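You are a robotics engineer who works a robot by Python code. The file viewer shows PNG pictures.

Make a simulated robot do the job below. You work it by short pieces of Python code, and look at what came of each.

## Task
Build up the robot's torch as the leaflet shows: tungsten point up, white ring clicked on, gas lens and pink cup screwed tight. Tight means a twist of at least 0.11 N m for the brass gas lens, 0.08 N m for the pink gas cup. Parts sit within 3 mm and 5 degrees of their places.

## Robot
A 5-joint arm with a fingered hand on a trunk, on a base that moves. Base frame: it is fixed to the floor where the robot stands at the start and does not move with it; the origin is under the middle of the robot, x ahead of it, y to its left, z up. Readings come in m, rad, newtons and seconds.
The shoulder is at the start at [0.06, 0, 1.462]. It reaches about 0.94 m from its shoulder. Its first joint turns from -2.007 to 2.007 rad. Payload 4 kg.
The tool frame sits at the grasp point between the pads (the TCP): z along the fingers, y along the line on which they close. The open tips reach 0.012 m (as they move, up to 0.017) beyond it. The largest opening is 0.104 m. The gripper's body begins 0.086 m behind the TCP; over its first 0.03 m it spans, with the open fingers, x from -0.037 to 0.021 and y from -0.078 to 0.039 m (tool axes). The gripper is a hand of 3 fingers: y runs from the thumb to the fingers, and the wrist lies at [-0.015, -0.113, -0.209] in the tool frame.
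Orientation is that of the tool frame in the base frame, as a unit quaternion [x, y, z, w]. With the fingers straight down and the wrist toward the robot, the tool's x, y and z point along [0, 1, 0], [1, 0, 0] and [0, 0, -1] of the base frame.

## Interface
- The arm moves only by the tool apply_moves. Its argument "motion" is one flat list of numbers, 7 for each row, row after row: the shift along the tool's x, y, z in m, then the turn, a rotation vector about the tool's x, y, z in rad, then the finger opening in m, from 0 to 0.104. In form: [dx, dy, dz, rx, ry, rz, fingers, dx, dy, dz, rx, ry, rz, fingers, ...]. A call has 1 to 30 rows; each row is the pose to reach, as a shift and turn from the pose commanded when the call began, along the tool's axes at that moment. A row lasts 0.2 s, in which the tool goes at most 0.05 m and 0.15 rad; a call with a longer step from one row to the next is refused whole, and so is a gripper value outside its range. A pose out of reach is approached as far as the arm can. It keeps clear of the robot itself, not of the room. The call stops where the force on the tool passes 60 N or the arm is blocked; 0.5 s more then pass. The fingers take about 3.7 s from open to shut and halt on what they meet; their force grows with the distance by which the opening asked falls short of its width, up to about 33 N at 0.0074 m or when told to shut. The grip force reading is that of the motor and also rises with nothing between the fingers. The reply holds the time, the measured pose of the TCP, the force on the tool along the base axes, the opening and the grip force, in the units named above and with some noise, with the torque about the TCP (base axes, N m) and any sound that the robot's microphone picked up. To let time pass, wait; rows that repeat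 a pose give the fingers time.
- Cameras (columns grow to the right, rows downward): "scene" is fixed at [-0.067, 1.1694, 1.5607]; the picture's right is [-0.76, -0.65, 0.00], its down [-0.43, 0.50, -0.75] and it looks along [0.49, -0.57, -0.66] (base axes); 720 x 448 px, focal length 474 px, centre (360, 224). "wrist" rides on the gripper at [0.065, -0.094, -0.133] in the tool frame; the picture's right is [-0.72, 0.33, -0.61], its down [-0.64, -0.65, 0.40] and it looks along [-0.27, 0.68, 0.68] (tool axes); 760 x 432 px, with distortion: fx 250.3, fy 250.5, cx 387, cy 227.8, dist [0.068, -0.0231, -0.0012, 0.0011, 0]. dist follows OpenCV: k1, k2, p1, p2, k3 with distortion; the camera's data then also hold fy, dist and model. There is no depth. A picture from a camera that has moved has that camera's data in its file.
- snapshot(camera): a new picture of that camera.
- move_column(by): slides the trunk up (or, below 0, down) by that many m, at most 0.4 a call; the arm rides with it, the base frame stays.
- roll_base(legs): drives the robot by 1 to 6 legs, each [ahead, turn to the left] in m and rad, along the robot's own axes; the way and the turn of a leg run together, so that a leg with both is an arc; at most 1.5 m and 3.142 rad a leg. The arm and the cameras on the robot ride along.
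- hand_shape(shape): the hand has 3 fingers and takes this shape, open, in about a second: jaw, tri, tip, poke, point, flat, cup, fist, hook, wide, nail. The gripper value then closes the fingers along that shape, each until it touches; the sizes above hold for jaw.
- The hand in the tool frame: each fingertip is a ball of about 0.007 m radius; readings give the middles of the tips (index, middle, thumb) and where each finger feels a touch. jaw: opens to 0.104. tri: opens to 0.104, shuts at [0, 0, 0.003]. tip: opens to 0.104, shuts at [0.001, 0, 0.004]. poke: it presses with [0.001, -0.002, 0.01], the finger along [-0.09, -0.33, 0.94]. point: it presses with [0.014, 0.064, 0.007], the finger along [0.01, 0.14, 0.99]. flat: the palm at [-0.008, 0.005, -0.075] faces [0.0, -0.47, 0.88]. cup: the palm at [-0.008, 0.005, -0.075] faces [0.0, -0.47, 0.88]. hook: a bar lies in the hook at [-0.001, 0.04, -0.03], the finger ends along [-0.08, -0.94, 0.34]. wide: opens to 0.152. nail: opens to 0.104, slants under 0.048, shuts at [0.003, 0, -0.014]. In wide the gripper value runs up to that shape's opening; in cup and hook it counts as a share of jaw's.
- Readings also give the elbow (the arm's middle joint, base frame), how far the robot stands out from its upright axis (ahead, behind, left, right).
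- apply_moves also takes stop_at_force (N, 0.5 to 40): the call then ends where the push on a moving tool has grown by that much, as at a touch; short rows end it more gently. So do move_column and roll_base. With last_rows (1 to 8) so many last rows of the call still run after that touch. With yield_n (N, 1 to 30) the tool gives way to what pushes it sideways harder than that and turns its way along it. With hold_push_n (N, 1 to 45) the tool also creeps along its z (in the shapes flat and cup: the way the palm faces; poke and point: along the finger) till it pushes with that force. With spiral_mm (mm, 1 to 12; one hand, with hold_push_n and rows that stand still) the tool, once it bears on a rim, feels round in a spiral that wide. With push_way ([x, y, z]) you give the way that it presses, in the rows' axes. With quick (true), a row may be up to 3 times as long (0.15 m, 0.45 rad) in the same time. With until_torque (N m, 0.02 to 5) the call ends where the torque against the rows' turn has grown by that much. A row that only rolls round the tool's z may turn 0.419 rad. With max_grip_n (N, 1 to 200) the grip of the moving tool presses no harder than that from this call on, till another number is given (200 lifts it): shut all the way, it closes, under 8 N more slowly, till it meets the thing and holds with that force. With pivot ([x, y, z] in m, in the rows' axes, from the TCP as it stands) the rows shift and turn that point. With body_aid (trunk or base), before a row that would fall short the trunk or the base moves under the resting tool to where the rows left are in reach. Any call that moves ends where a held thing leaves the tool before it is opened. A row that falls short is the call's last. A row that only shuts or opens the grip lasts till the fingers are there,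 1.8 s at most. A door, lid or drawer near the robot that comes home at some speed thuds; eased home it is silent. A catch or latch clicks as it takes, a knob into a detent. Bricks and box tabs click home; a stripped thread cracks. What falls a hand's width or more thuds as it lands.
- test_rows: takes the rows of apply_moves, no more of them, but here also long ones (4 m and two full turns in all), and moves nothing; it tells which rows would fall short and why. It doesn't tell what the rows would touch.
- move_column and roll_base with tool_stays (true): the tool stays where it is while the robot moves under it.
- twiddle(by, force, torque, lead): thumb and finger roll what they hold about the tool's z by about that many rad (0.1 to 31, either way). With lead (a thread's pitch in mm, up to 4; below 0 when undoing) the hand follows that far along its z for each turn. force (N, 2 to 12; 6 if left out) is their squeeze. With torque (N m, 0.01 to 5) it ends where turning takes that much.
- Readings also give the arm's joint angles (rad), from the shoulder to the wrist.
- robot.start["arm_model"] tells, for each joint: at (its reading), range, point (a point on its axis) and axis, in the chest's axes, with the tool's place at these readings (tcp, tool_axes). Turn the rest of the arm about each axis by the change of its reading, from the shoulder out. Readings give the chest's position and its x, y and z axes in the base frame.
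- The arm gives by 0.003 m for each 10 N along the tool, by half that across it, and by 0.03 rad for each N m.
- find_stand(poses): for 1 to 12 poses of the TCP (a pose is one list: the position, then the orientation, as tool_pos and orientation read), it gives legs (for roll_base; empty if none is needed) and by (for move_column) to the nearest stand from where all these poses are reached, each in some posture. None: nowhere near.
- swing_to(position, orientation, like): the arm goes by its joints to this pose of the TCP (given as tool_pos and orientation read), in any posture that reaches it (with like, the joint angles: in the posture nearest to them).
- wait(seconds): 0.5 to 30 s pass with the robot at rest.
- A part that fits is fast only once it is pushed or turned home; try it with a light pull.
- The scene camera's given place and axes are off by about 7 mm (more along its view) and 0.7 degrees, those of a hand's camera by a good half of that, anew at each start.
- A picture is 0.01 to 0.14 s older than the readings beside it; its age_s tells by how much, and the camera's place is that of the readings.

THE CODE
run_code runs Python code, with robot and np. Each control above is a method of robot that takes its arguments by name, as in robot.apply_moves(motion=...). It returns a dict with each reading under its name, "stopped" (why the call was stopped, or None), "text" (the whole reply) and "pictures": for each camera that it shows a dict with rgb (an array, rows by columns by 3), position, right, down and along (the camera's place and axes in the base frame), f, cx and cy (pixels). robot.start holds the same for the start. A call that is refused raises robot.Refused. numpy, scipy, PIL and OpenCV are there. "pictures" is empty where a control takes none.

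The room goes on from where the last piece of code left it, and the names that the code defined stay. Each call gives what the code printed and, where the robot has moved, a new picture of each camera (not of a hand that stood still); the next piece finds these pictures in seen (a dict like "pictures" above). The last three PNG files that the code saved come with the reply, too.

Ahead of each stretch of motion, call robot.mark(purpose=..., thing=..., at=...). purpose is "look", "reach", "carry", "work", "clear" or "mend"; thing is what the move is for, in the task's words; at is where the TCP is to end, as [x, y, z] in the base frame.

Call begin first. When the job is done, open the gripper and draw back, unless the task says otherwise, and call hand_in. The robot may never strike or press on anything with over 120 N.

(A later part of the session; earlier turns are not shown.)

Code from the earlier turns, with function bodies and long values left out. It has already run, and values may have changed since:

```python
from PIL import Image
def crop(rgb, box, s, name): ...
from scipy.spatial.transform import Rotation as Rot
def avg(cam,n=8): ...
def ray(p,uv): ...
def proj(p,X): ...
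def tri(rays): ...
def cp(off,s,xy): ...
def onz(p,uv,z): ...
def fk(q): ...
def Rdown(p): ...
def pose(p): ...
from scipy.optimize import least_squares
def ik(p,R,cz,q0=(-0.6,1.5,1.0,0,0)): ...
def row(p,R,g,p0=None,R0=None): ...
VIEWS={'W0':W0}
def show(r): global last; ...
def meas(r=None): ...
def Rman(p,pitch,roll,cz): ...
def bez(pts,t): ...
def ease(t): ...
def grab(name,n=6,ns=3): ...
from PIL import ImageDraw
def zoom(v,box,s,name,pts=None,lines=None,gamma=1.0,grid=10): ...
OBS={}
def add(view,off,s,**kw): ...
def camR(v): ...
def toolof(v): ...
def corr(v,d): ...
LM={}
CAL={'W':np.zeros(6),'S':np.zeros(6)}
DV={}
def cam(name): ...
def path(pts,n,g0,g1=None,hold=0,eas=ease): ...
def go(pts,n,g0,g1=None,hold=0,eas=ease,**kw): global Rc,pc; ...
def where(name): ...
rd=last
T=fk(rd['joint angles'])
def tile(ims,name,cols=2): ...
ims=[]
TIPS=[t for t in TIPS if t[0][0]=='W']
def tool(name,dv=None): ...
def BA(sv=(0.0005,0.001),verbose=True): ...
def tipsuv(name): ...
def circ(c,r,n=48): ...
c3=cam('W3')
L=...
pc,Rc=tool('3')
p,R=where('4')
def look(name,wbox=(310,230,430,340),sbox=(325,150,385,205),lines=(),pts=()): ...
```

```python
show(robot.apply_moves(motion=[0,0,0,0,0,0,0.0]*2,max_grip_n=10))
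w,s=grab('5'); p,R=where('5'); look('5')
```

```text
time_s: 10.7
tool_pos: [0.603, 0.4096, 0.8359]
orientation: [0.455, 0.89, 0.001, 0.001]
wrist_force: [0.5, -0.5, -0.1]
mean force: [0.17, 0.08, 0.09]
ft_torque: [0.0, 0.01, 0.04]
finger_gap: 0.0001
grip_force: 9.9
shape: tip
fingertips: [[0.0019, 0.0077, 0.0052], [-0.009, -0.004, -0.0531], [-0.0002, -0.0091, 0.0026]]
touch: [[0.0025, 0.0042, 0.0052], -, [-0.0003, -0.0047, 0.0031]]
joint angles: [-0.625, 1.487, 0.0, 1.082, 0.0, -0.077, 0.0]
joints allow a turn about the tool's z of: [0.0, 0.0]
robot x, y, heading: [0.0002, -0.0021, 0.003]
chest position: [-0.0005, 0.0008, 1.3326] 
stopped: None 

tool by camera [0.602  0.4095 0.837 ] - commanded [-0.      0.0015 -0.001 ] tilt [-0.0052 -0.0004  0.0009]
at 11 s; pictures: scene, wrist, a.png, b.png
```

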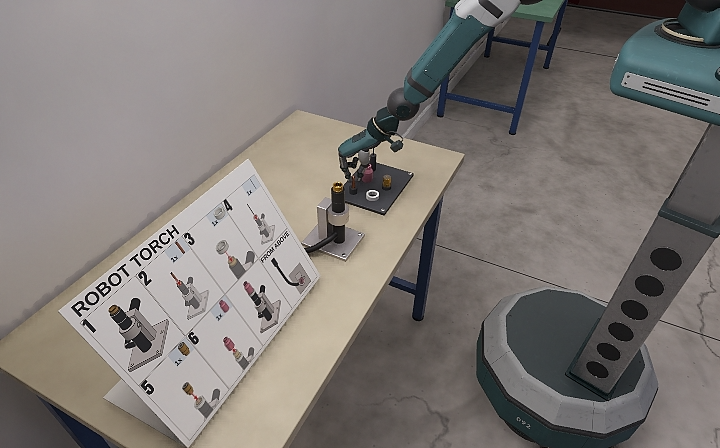

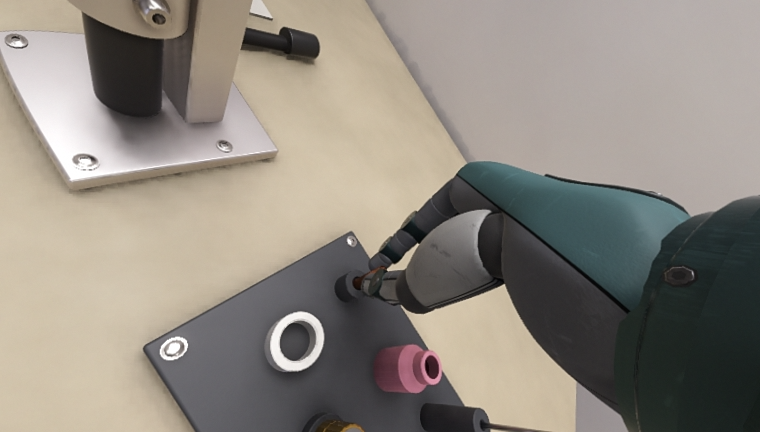

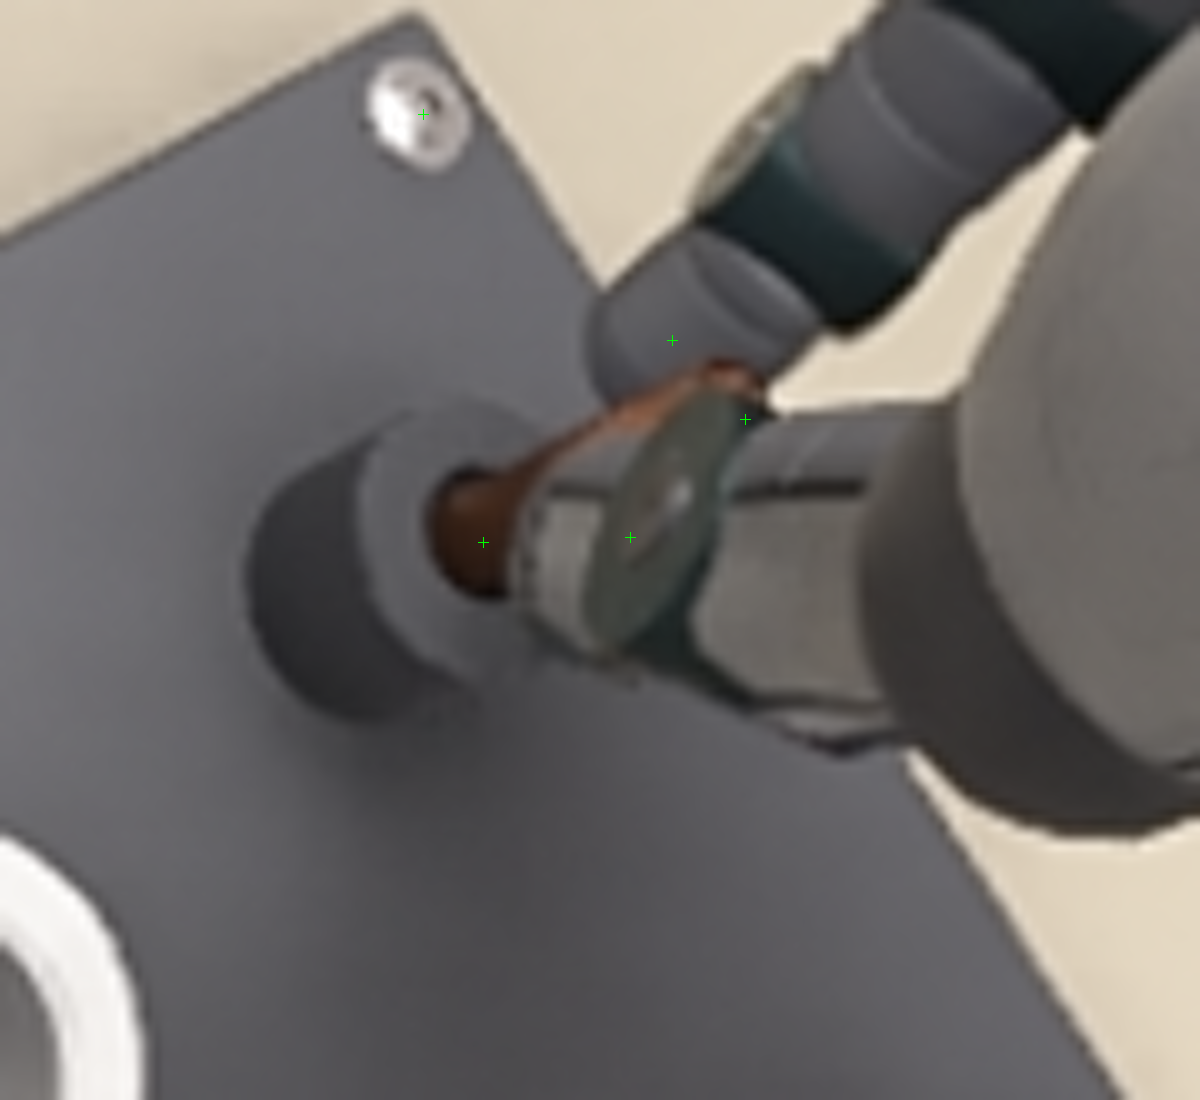

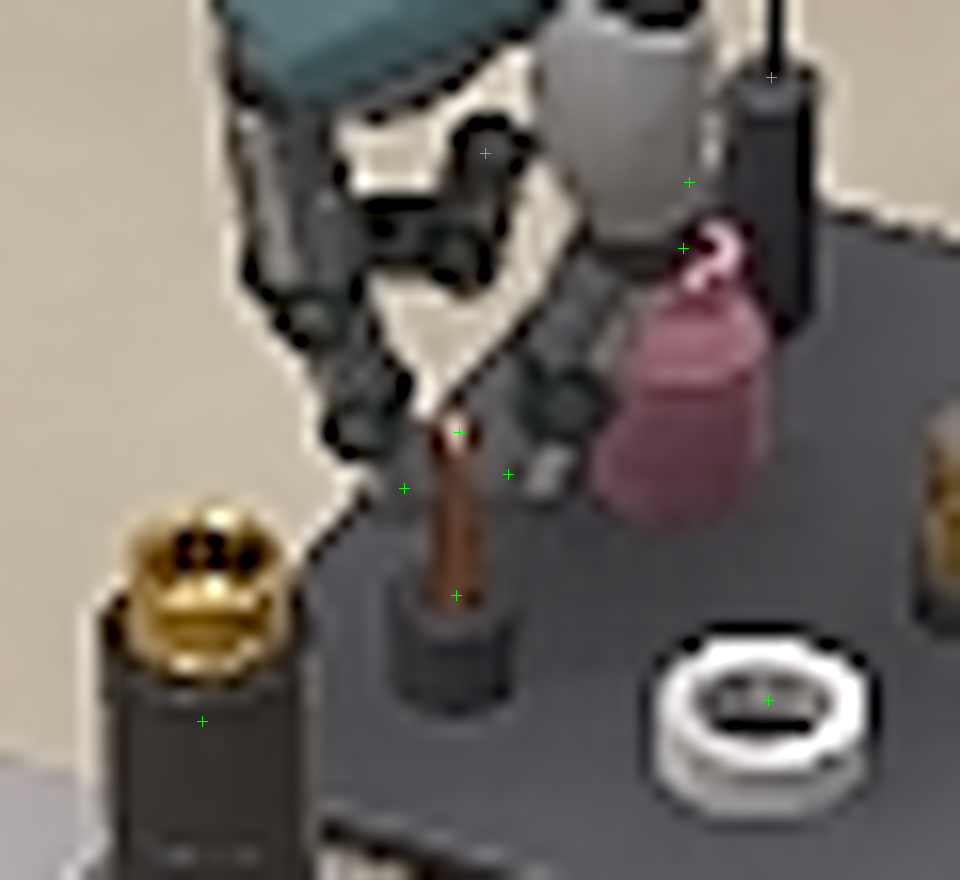

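```python
m=(LM['tNR']+LM['tNL'])/2; nrm=LM['tNL']-LM['tNR']; nrm[2]=0; nrm/=np.linalg.norm(nrm)
o,d=ray(cam('S0'),cp((325,150),16,(206,556))); TOR=o+d*((m-o)@nrm)/(d@nrm); print(TOR)
def cyl(c,a,b,r):
    a=np.array(a,float);b=np.array(b,float);ax=(b-a)/np.linalg.norm(b-a)
    v=c['position']-a; v-=ax*(v@ax); D=np.linalg.norm(v); v/=D; u=np.cross(ax,v); k=r/D
    an=np.linspace(0,2*np.pi,49)[:,None]; ring=r*(np.cos(an)*v+np.sin(an)*u)
    return [proj(c,a+ring),proj(c,b+ring)]+[proj(c,np.linspace(a,b,12)+r*(k*v+sg*np.sqrt(1-k*k)*u)) for sg in (1,-1)]
def torchlines(c,T): 
    return cyl(c,T,T-[0,0,0.01],0.0105)+cyl(c,T-[0,0,0.01],[T[0],T[1],0.795],0.014)
tile([zoom(cam('W2'),(180,0,340,160),4,None,lines=torchlines(cam('W2'),TOR)),zoom(cam('W3'),(30,0,190,160),4,None,lines=torchlines(cam('W3'),TOR)[5:]),zoom(cam('S0'),(300,172,380,252),8,None,lines=torchlines(cam('S0'),TOR))],'a.png')
```

```text
[0.5054 0.5693 0.9522]
at 11 s; pictures: a.png
```

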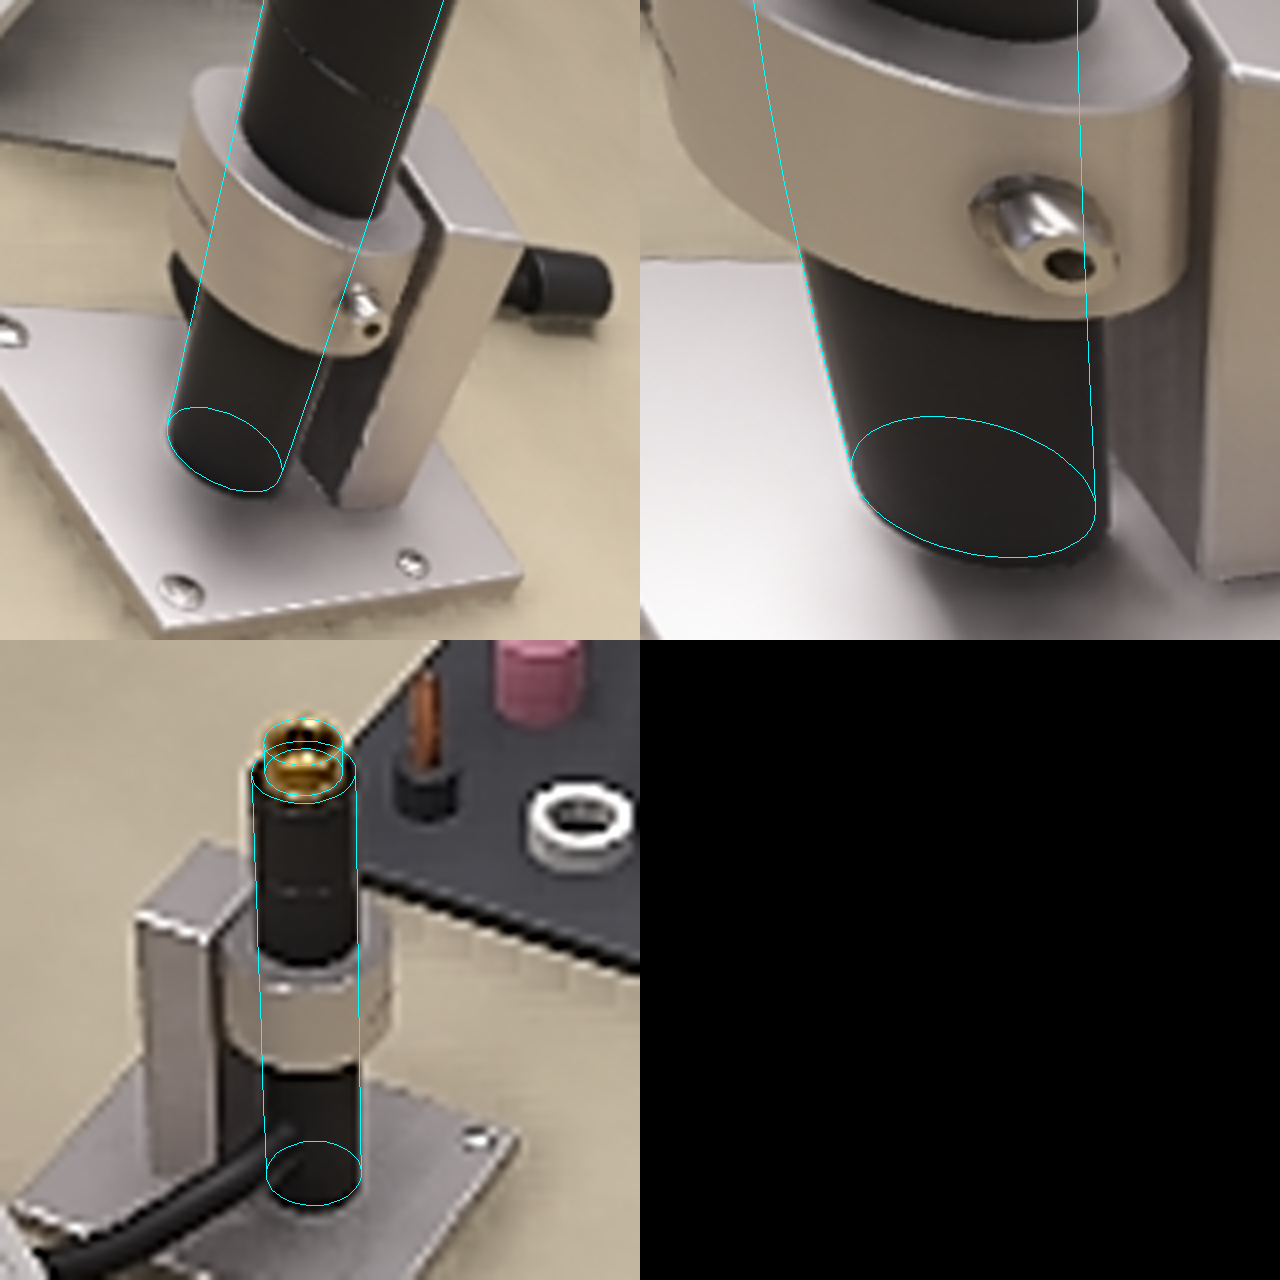

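```python
def through(pts,g,**kw):
    global pc,Rc
    gs=g if hasattr(g,'__len__') else [g]*len(pts); rows=[]
    for p,gg in zip(pts,gs): rows+=row(p,Rdown(p),gg)
    r=show(robot.apply_moves(motion=rows,**kw)); pc=np.array(pts[-1],float); Rc=Rdown(pc); return r
def curve(pts,n,eas=ease): return [bez(pts,eas(i/n)) for i in range(1,n+1)]
Z=np.array([0,0,1.0])
robot.mark(purpose='carry',thing='copper collet',at=[0.506,0.569,0.968])
up=[pc+Z*h for h in (0.004,0.010,0.018,0.030)]
pts=up+curve([up[-1],[0.602,0.408,1.01],[0.572,0.505,1.03]],9)
through(pts,0.0)
w,s=grab('6'); p,R=where('6')
zoom(w,(0,0,460,432),3,'c.png')
look('6',wbox=(220,210,410,330),sbox=(300,110,380,200),pts=[TOR])
```

```text
time_s: 13.7
tool_pos: [0.5706, 0.5069, 1.029]
orientation: [0.397, 0.918, 0.001, -0.001]
wrist_force: [-0.2, 0.9, -0.3]
ft_torque: [-0.03, 0.03, -0.02]
finger_gap: 0.0001
grip_force: 9.9
shape: tip
fingertips: [[0.0025, 0.006, 0.0053], [-0.0089, -0.0021, -0.0589], [0.0024, -0.0089, 0.0038]]
touch: [[0.002, 0.003, 0.0037], -, [0.0017, -0.0036, 0.0035]]
joint angles: [-0.759, 1.101, 0.0, 1.223, 0.0, 0.169, 0.003]
joints allow a turn about the tool's z of: [0.0, 0.0]
robot x, y, heading: [0.0002, -0.0021, 0.003]
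chest position: [-0.0006, 0.001, 1.3326] 
stopped: None 

tool by camera [0.5715 0.5057 1.0298] - commanded [-0.0005  0.0007 -0.0002] tilt [-0.0059  0.0016  0.0022]
at 14 s; pictures: scene, wrist, c.png, a.png, b.png
```

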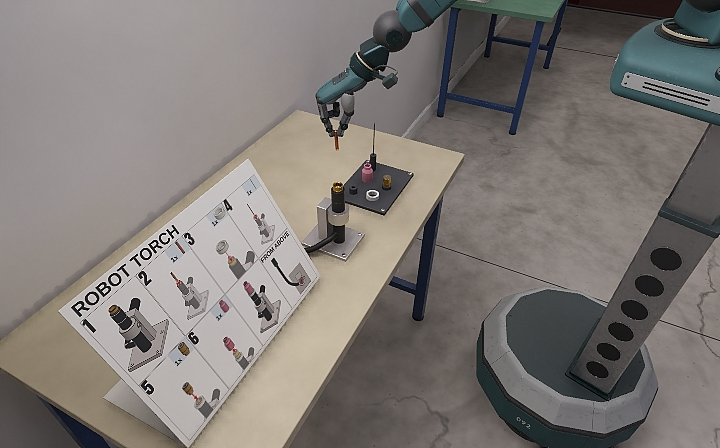

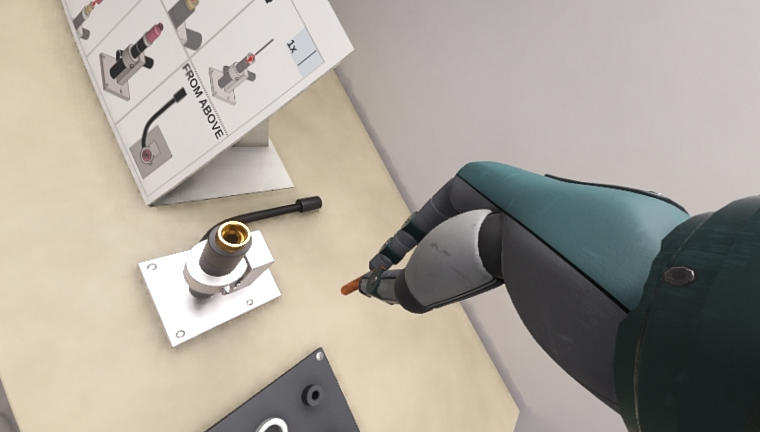

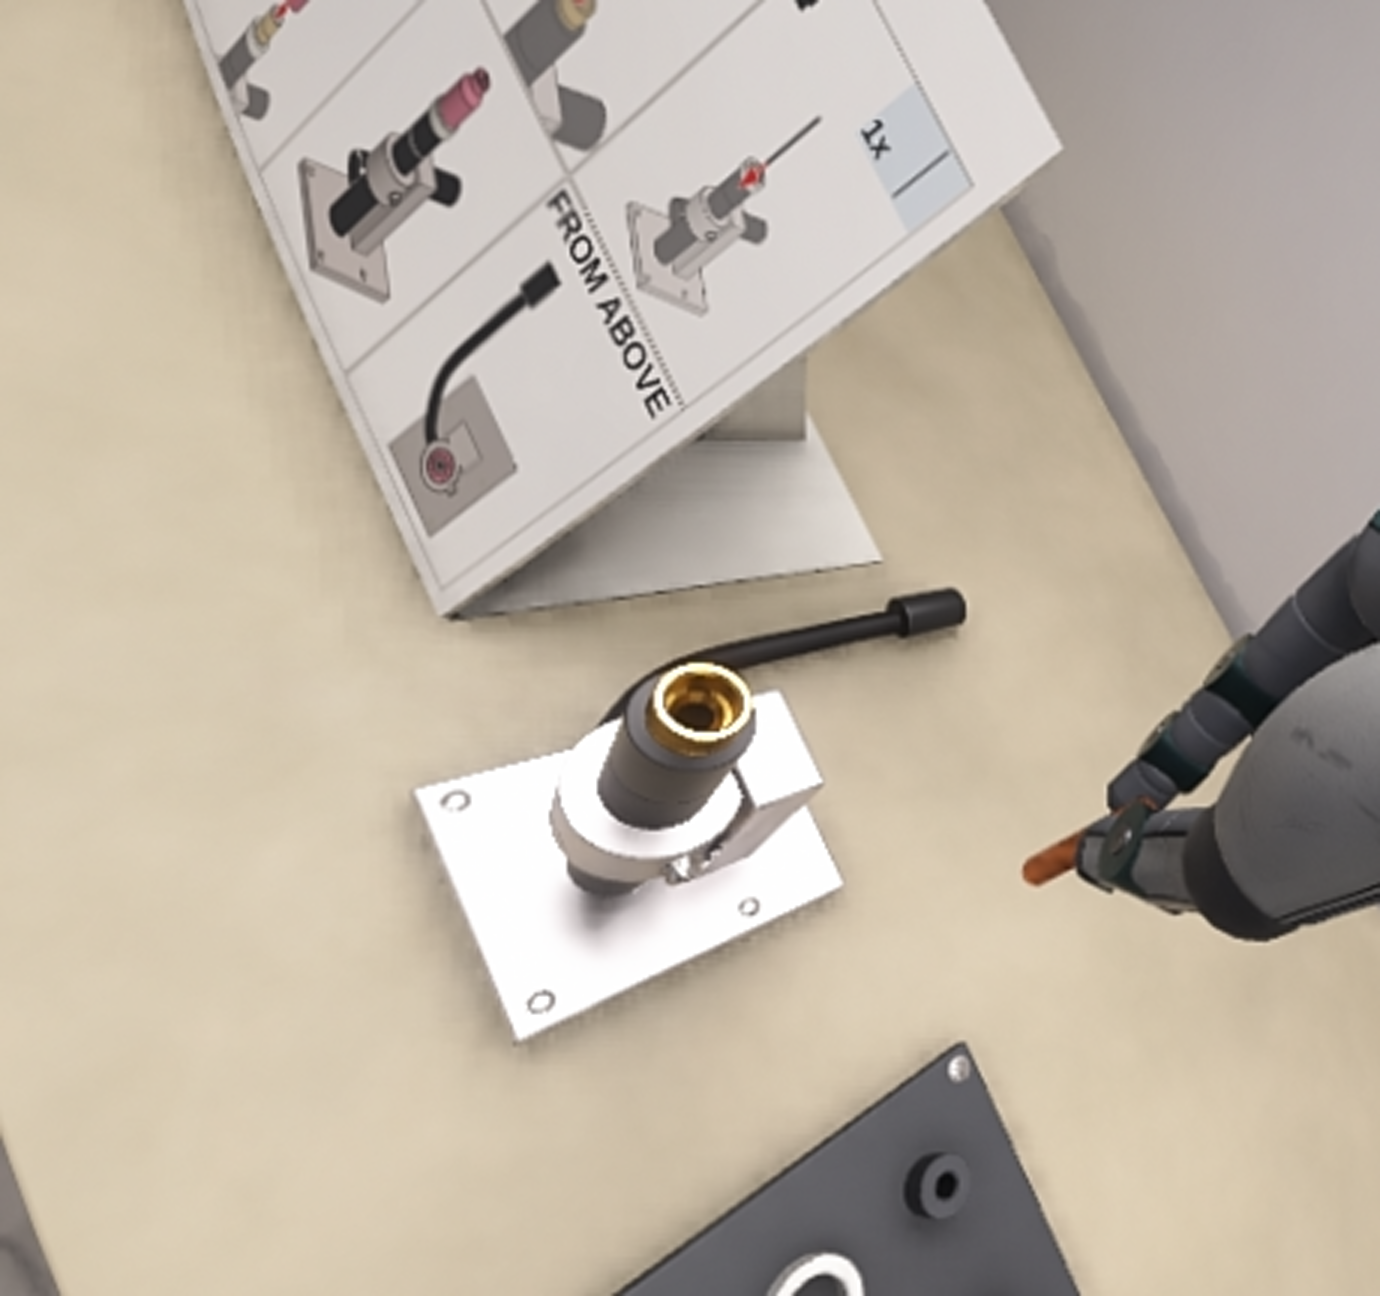

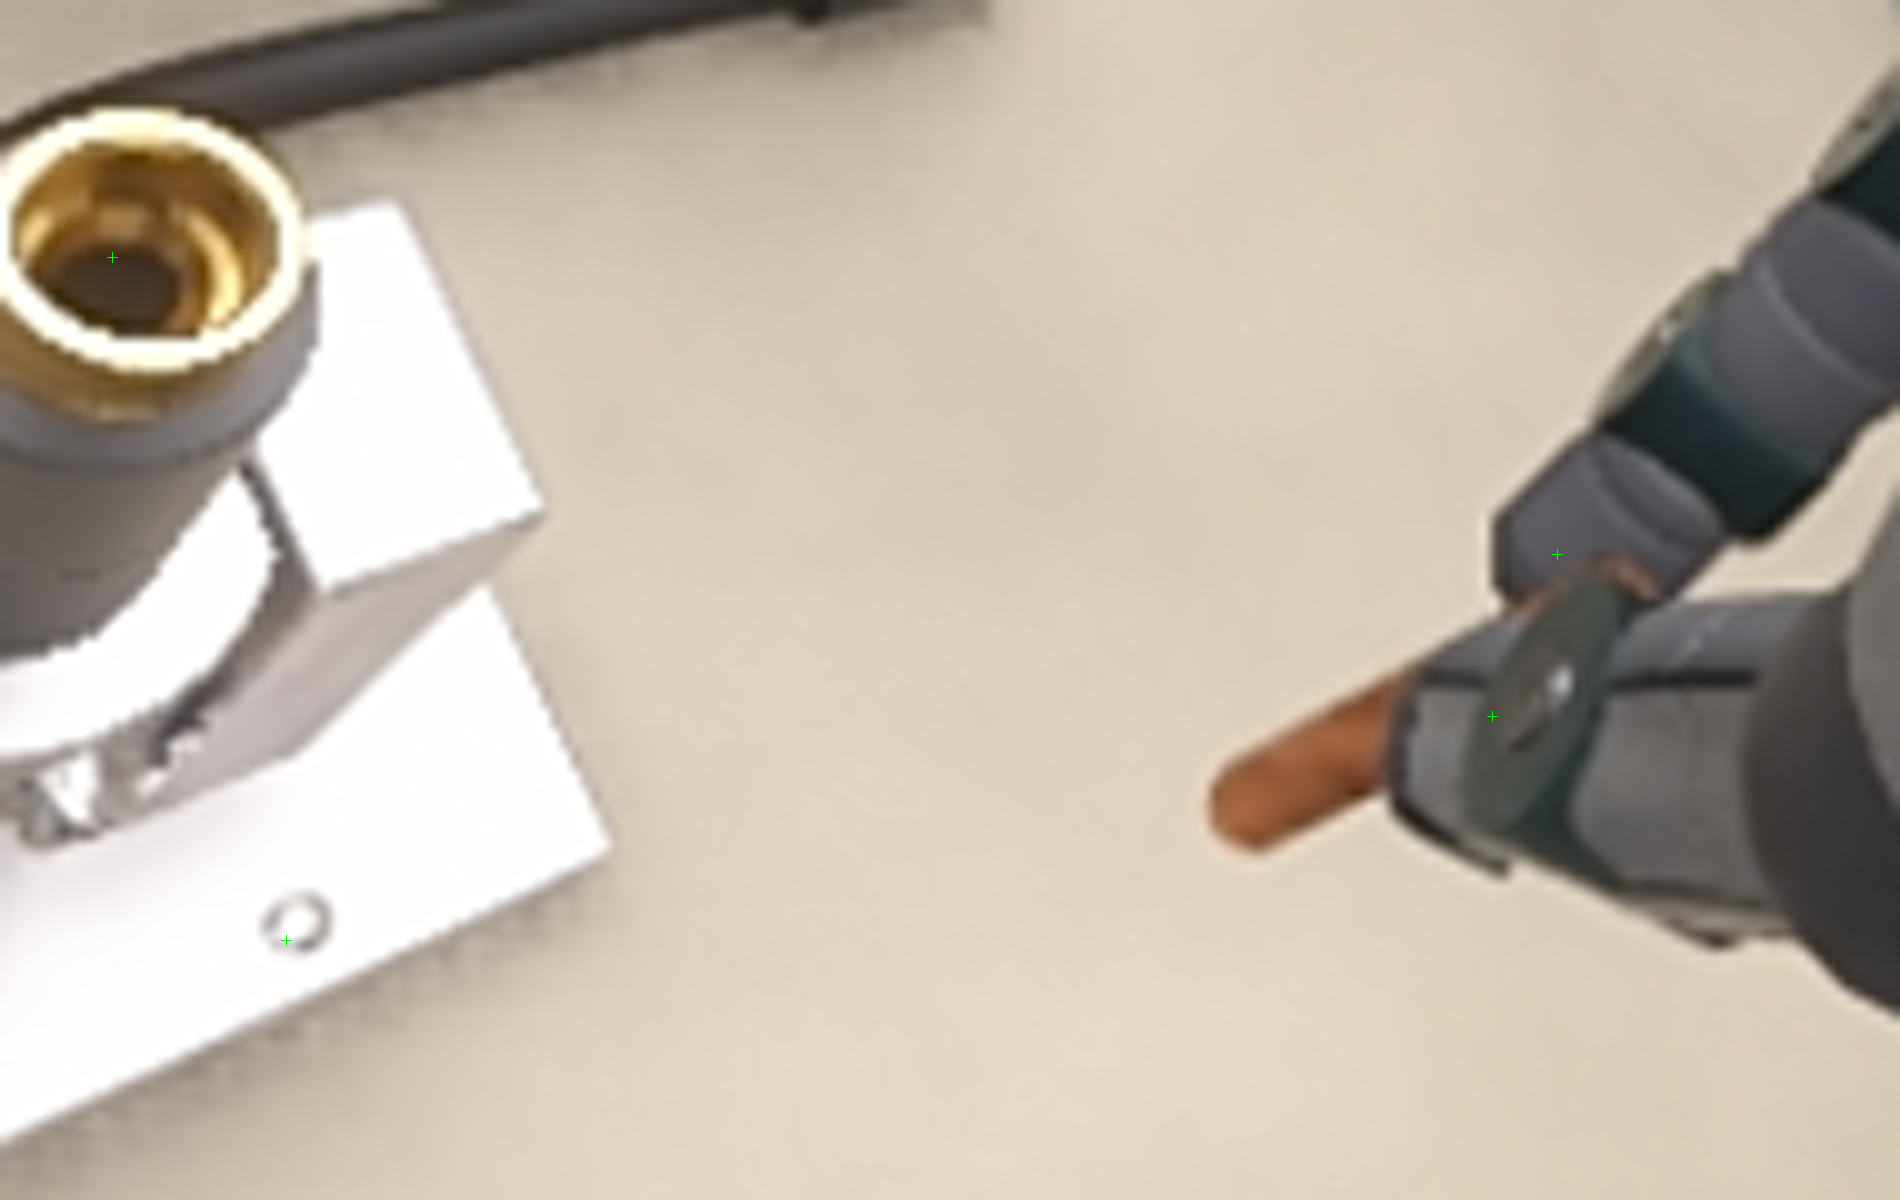

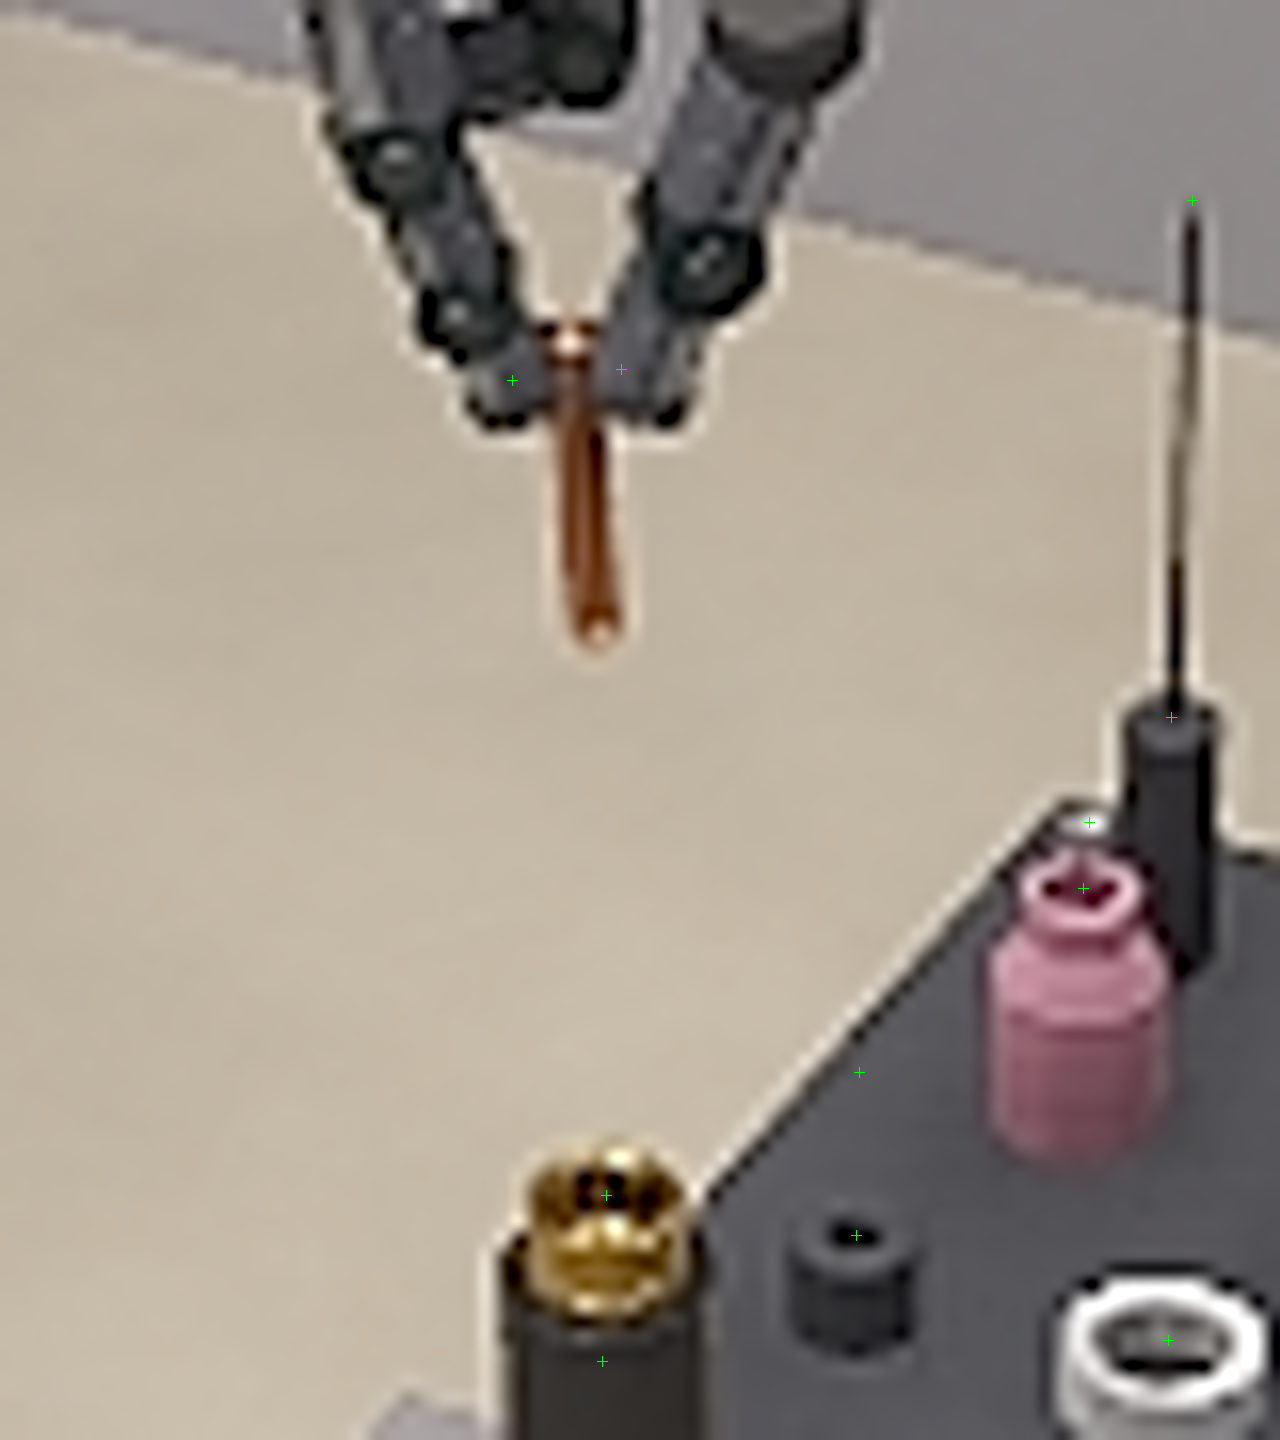

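```python
def patches(name,ks,extra={},h=20,s=9,out='a.png',cols=4):
    c=cam(name); ims=[]; global PO; PO={}
    for k in ks:
        X=extra.get(k,LM.get(k)); uv=proj(c,X)[0]; x,y=int(uv[0])-h,int(uv[1])-h
        H_,W_=c['rgb'].shape[:2]; x=min(max(x,0),W_-2*h); y=min(max(y,0),H_-2*h)
        i=len(ims); PO[k]=(x-(i%cols)*2*h,y-(i//cols)*2*h,s)
        im=zoom(c,(x,y,x+2*h,y+2*h),s,None); ImageDraw.Draw(im).text((3,3),k,fill=(0,255,0)); ims.append(im)
    tile(ims,out,cols)
def addp(name,**kw):
    for k,v in kw.items(): add(name,PO[k][:2],PO[k][2],**{k:v})
patches('W6',['torch','tNR','tNL','tFR','sFL','chold'],{'torch':TOR+[0.002,0,0]})
```

```text
at 14 s; pictures: a.png
```

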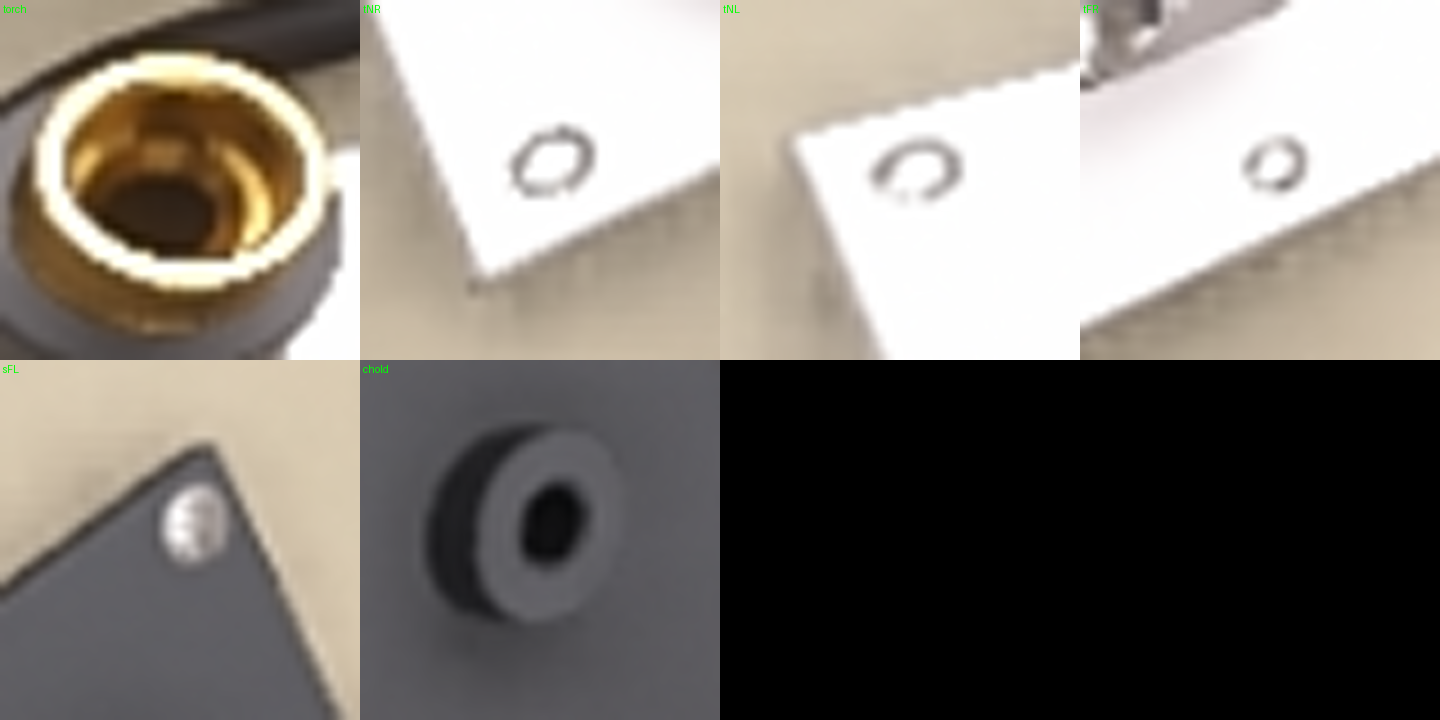

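```python
addp('W6',torch=(182,171),tNR=(552,163),tNL=(917,171),tFR=(1276,165),sFL=(195,523),chold=(554,524))
add('S0',(300,110),16,chold=(855,1236),torch=(606,1196))
TIPS+=[('S6',0,cp((300,110),16,(510,386))),('S6',2,cp((300,110),16,(636,378)))]
BA(sv=(0.0008,0.002))
p,R=tool('6')
B,e=tri([ray(cam('W6'),cp((220,210),10,(1252,805))),ray(cam('S6'),cp((300,110),16,(596,637)))]); print('bottom',R.T@(B-p),e)
A,e=tri([ray(cam('W6'),cp((220,210),10,(1622,612))),ray(cam('S6'),cp((300,110),16,(569,335)))]); print('top',R.T@(A-p),e)
TOR=LM['torch']
tile([zoom(cam('W6'),(330,240,410,320),8,None,lines=cyl(cam('W6'),A,B,0.0036)),zoom(cam('S6'),(315,120,355,160),16,None,lines=cyl(cam('S6'),A,B,0.0036)),zoom(cam('W6'),(170,205,277,312),6,None,lines=torchlines(cam('W6'),TOR)),zoom(cam('W2'),(180,0,340,160),4,None,lines=torchlines(cam('W2'),TOR))],'a.png')
```

```text
S0 wtip(0.0,0.0) whold(-0.1,-0.2) cup(0.1,0.3) lens(-0.0,-0.1) ring(0.2,-0.1) sNR(-0.1,-0.3) sNL(0.1,0.3) sFR(-0.1,0.0) torch(-0.2,-0.1) tNR(-0.0,0.0) tNL(-0.0,0.1) chold(0.0,0.0) dv None
W0 wtip(0.1,-0.1) whold(-0.0,-0.0) cup(0.1,0.2) lens(0.2,0.2) collet(-0.1,0.2) chold(-0.1,-0.0) ring(-0.0,-0.3) sNR(0.0,-0.0) sFR(-0.3,-0.2) sFL(0.2,0.0) dv [ 0.0006 -0.0001  0.0005 -0.0003  0.0015  0.0001]
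W1 wtip(-0.1,0.0) whold(0.4,-0.1) cup(0.2,-0.2) lens(-0.3,-0.1) collet(-0.1,-0.0) chold(0.0,0.0) ring(-0.2,0.2) sNR(0.1,-0.2) sFR(0.2,0.3) sFL(-0.1,0.3) sNL(0.1,-0.2) dv [ 0.0002 -0.0006 -0.0006  0.0003  0.0006 -0.0007]
W2 cup(0.1,-0.2) lens(0.1,0.0) collet(-0.0,-0.1) chold(-0.2,0.1) ring(-0.0,0.1) sNR(-0.1,0.1) sFL(-0.3,-0.2) sNL(0.2,0.2) tNR(0.0,-0.0) tNL(0.0,0.1) tFR(0.2,-0.2) dv [-0.0005 -0.0001  0.0002  0.0009  0.0001  0.0003]
W3 collet(0.2,0.1) chold(0.3,-0.1) ring(0.2,0.0) cup(-0.1,0.0) sFL(-0.1,-0.1) whold(-0.2,0.0) tNR(-0.1,0.1) tNL(0.0,-0.1) tFR(-0.0,0.1) sNL(-0.1,-0.1) dv [ 0.0001 -0.0002  0.0005  0.002  -0.0015  0.0005]
W6 torch(-0.0,0.0) tNR(0.1,-0.0) tNL(-0.0,-0.0) tFR(-0.1,-0.0) sFL(0.2,0.1) chold(-0.1,0.1) dv [-0.0005  0.0006 -0.0001 -0.0019 -0.0004  0.    ]
tip W0 0 [ 0.0226 -0.9108]
tip W0 1 [-0.4279 -0.2339]
tip W2 0 [1.1145 0.7831]
tip W3 0 [-0.7248  0.4377]
tip S0 0 [-0.0415  0.5707]
tip S0 2 [-0.0819 -0.1712]
tip S1 0 [ 0.3875 -0.0908]
tip S1 2 [0.0709 0.0693]
tip S1 1 [-0.1557 -0.0619]
tip S2 0 [ 0.3012 -0.3546]
tip S2 2 [-0.7941 -0.0243]
tip S2 1 [-0.4083 -0.069 ]
tip S3 0 [0.5395 0.2005]
tip S3 1 [0.0478 0.0534]
tip S6 0 [0.7939 0.0009]
tip S6 2 [-0.2707 -0.1861]
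cost 32.26186249397976
W [ 0.0005  0.0041 -0.0014  0.0009  0.0021  0.0001] +- [0.0006 0.0006 0.0009 0.0021 0.0023 0.0018]
S [-0.0016 -0.0023  0.0068  0.0033  0.002  -0.013 ] +- [0.0032 0.003  0.0033 0.0026 0.0028 0.002 ]
wtip [0.6315 0.2922 0.9405] +- [0.001  0.0008 0.0008]
whold [0.6316 0.2928 0.8409] +- [0.001  0.0007 0.0009]
cup [0.612  0.3398 0.8379] +- [0.0009 0.0007 0.0009]
lens [0.5493 0.3338 0.8272] +- [0.0009 0.0007 0.0009]
ring [0.5501 0.3908 0.803 ] +- [0.0009 0.0007 0.0009]
sNR [0.5408 0.2383 0.7922] +- [0.0009 0.0007 0.0009]
sNL [0.4974 0.4146 0.7922] +- [0.0008 0.0007 0.0009]
sFR [0.6676 0.2702 0.7924] +- [0.0013 0.0008 0.0009]
torch [0.5062 0.5696 0.9525] +- [0.0009 0.0008 0.001 ]
tNR [0.4819 0.5229 0.7924] +- [0.0009 0.0008 0.001 ]
tNL [0.4627 0.6008 0.7924] +- [0.001  0.0009 0.0011]
chold [0.6024 0.4087 0.8084] +- [0.001  0.0007 0.0009]
collet [0.6019 0.4085 0.8415] +- [0.001  0.0007 0.0009]
sFL [0.6249 0.4463 0.7924] +- [0.001  0.0008 0.0009]
tFR [0.5497 0.5398 0.7924] +- [0.001  0.0008 0.0011]
bottom [-0.     -0.0028  0.0465] [0.0007, 0.0007]
top [-0.0004 -0.0001 -0.0014] [0.0006, 0.0006]
at 14 s; pictures: a.png
```

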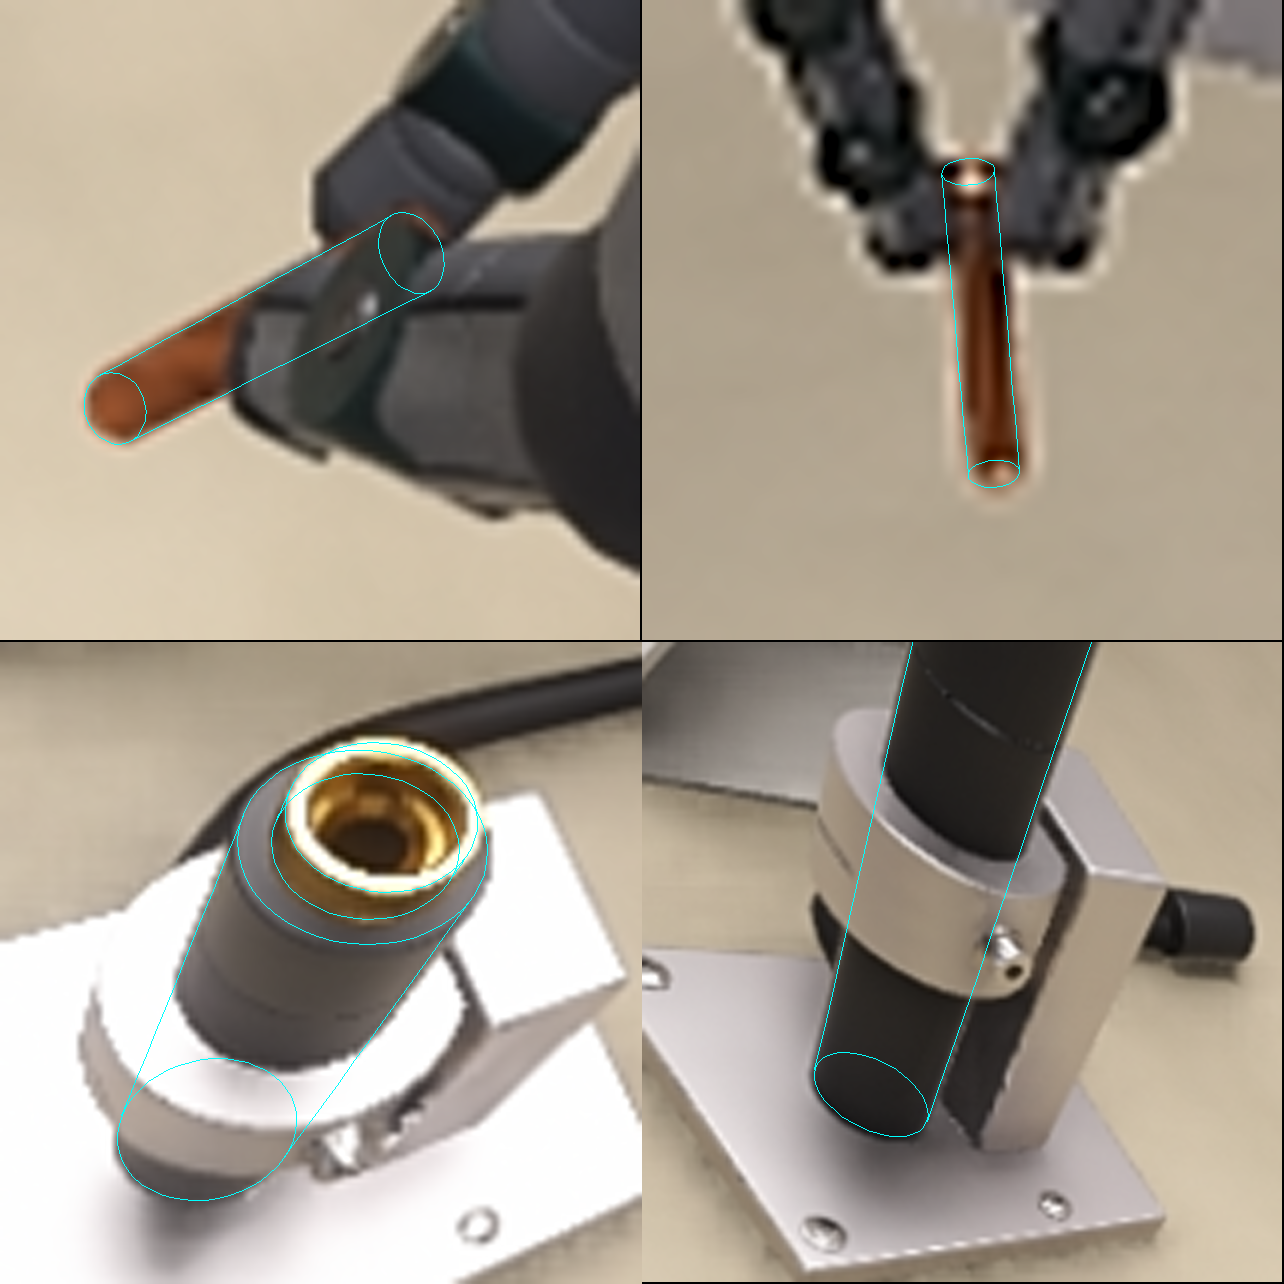

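```python
TILT=0.0
def Rt(p,a): return Rdown(p)@Rot.from_rotvec([a,0,0]).as_matrix()
def through(pts,g,tilt=None,**kw):
    global pc,Rc,TILT
    gs=g if hasattr(g,'__len__') else [g]*len(pts); rows=[]; t1=TILT if tilt is None else tilt; n=len(pts)
    ts=t1 if hasattr(t1,'__len__') else [TILT+(t1-TILT)*(i+1)/n for i in range(n)]
    for p,gg,a in zip(pts,gs,ts): rows+=row(p,Rt(p,a),gg)
    r=show(robot.apply_moves(motion=rows,**kw)); pc=np.array(pts[-1],float); TILT=ts[-1]; Rc=Rt(pc,TILT); return r
tgt=TOR+[0,0,0.052]
through(curve([pc,[0.512,0.563,1.035],tgt],6),0.0,tilt=-0.05)
w,s=grab('7'); p,R=where('7')
look('7',wbox=(300,240,420,330),sbox=(312,145,362,205))
patches('W7',['torch','tNR','tNL','tFR'],out='c.png')
```

```text
time_s: 15.3
tool_pos: [0.5057, 0.5708, 1.0022]
orientation: [0.334, 0.942, 0.024, 0.009]
wrist_force: [-0.6, -0.2, 1.1]
ft_torque: [0.01, 0.0, 0.01]
finger_gap: 0.0001
grip_force: 10.2
shape: tip
fingertips: [[0.0025, 0.006, 0.0053], [-0.0089, -0.0021, -0.0589], [0.0011, -0.0094, 0.0032]]
touch: [[0.0011, 0.0023, 0.0035], -, [0.0012, -0.0038, 0.0044]]
joint angles: [-0.887, 1.161, 0.0, 1.21, 0.0, 0.075, 0.0]
joints allow a turn about the tool's z of: [0.0, 0.0]
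robot x, y, heading: [0.0002, -0.0021, 0.003]
chest position: [-0.0005, 0.0008, 1.3326] 
stopped: None 

tool by camera [0.5056 0.5698 1.0036] - commanded [-0.0005  0.0003 -0.0008] tilt [-0.0512 -0.001  -0.0019]
at 15 s; pictures: scene, wrist, a.png, b.png, c.png
```

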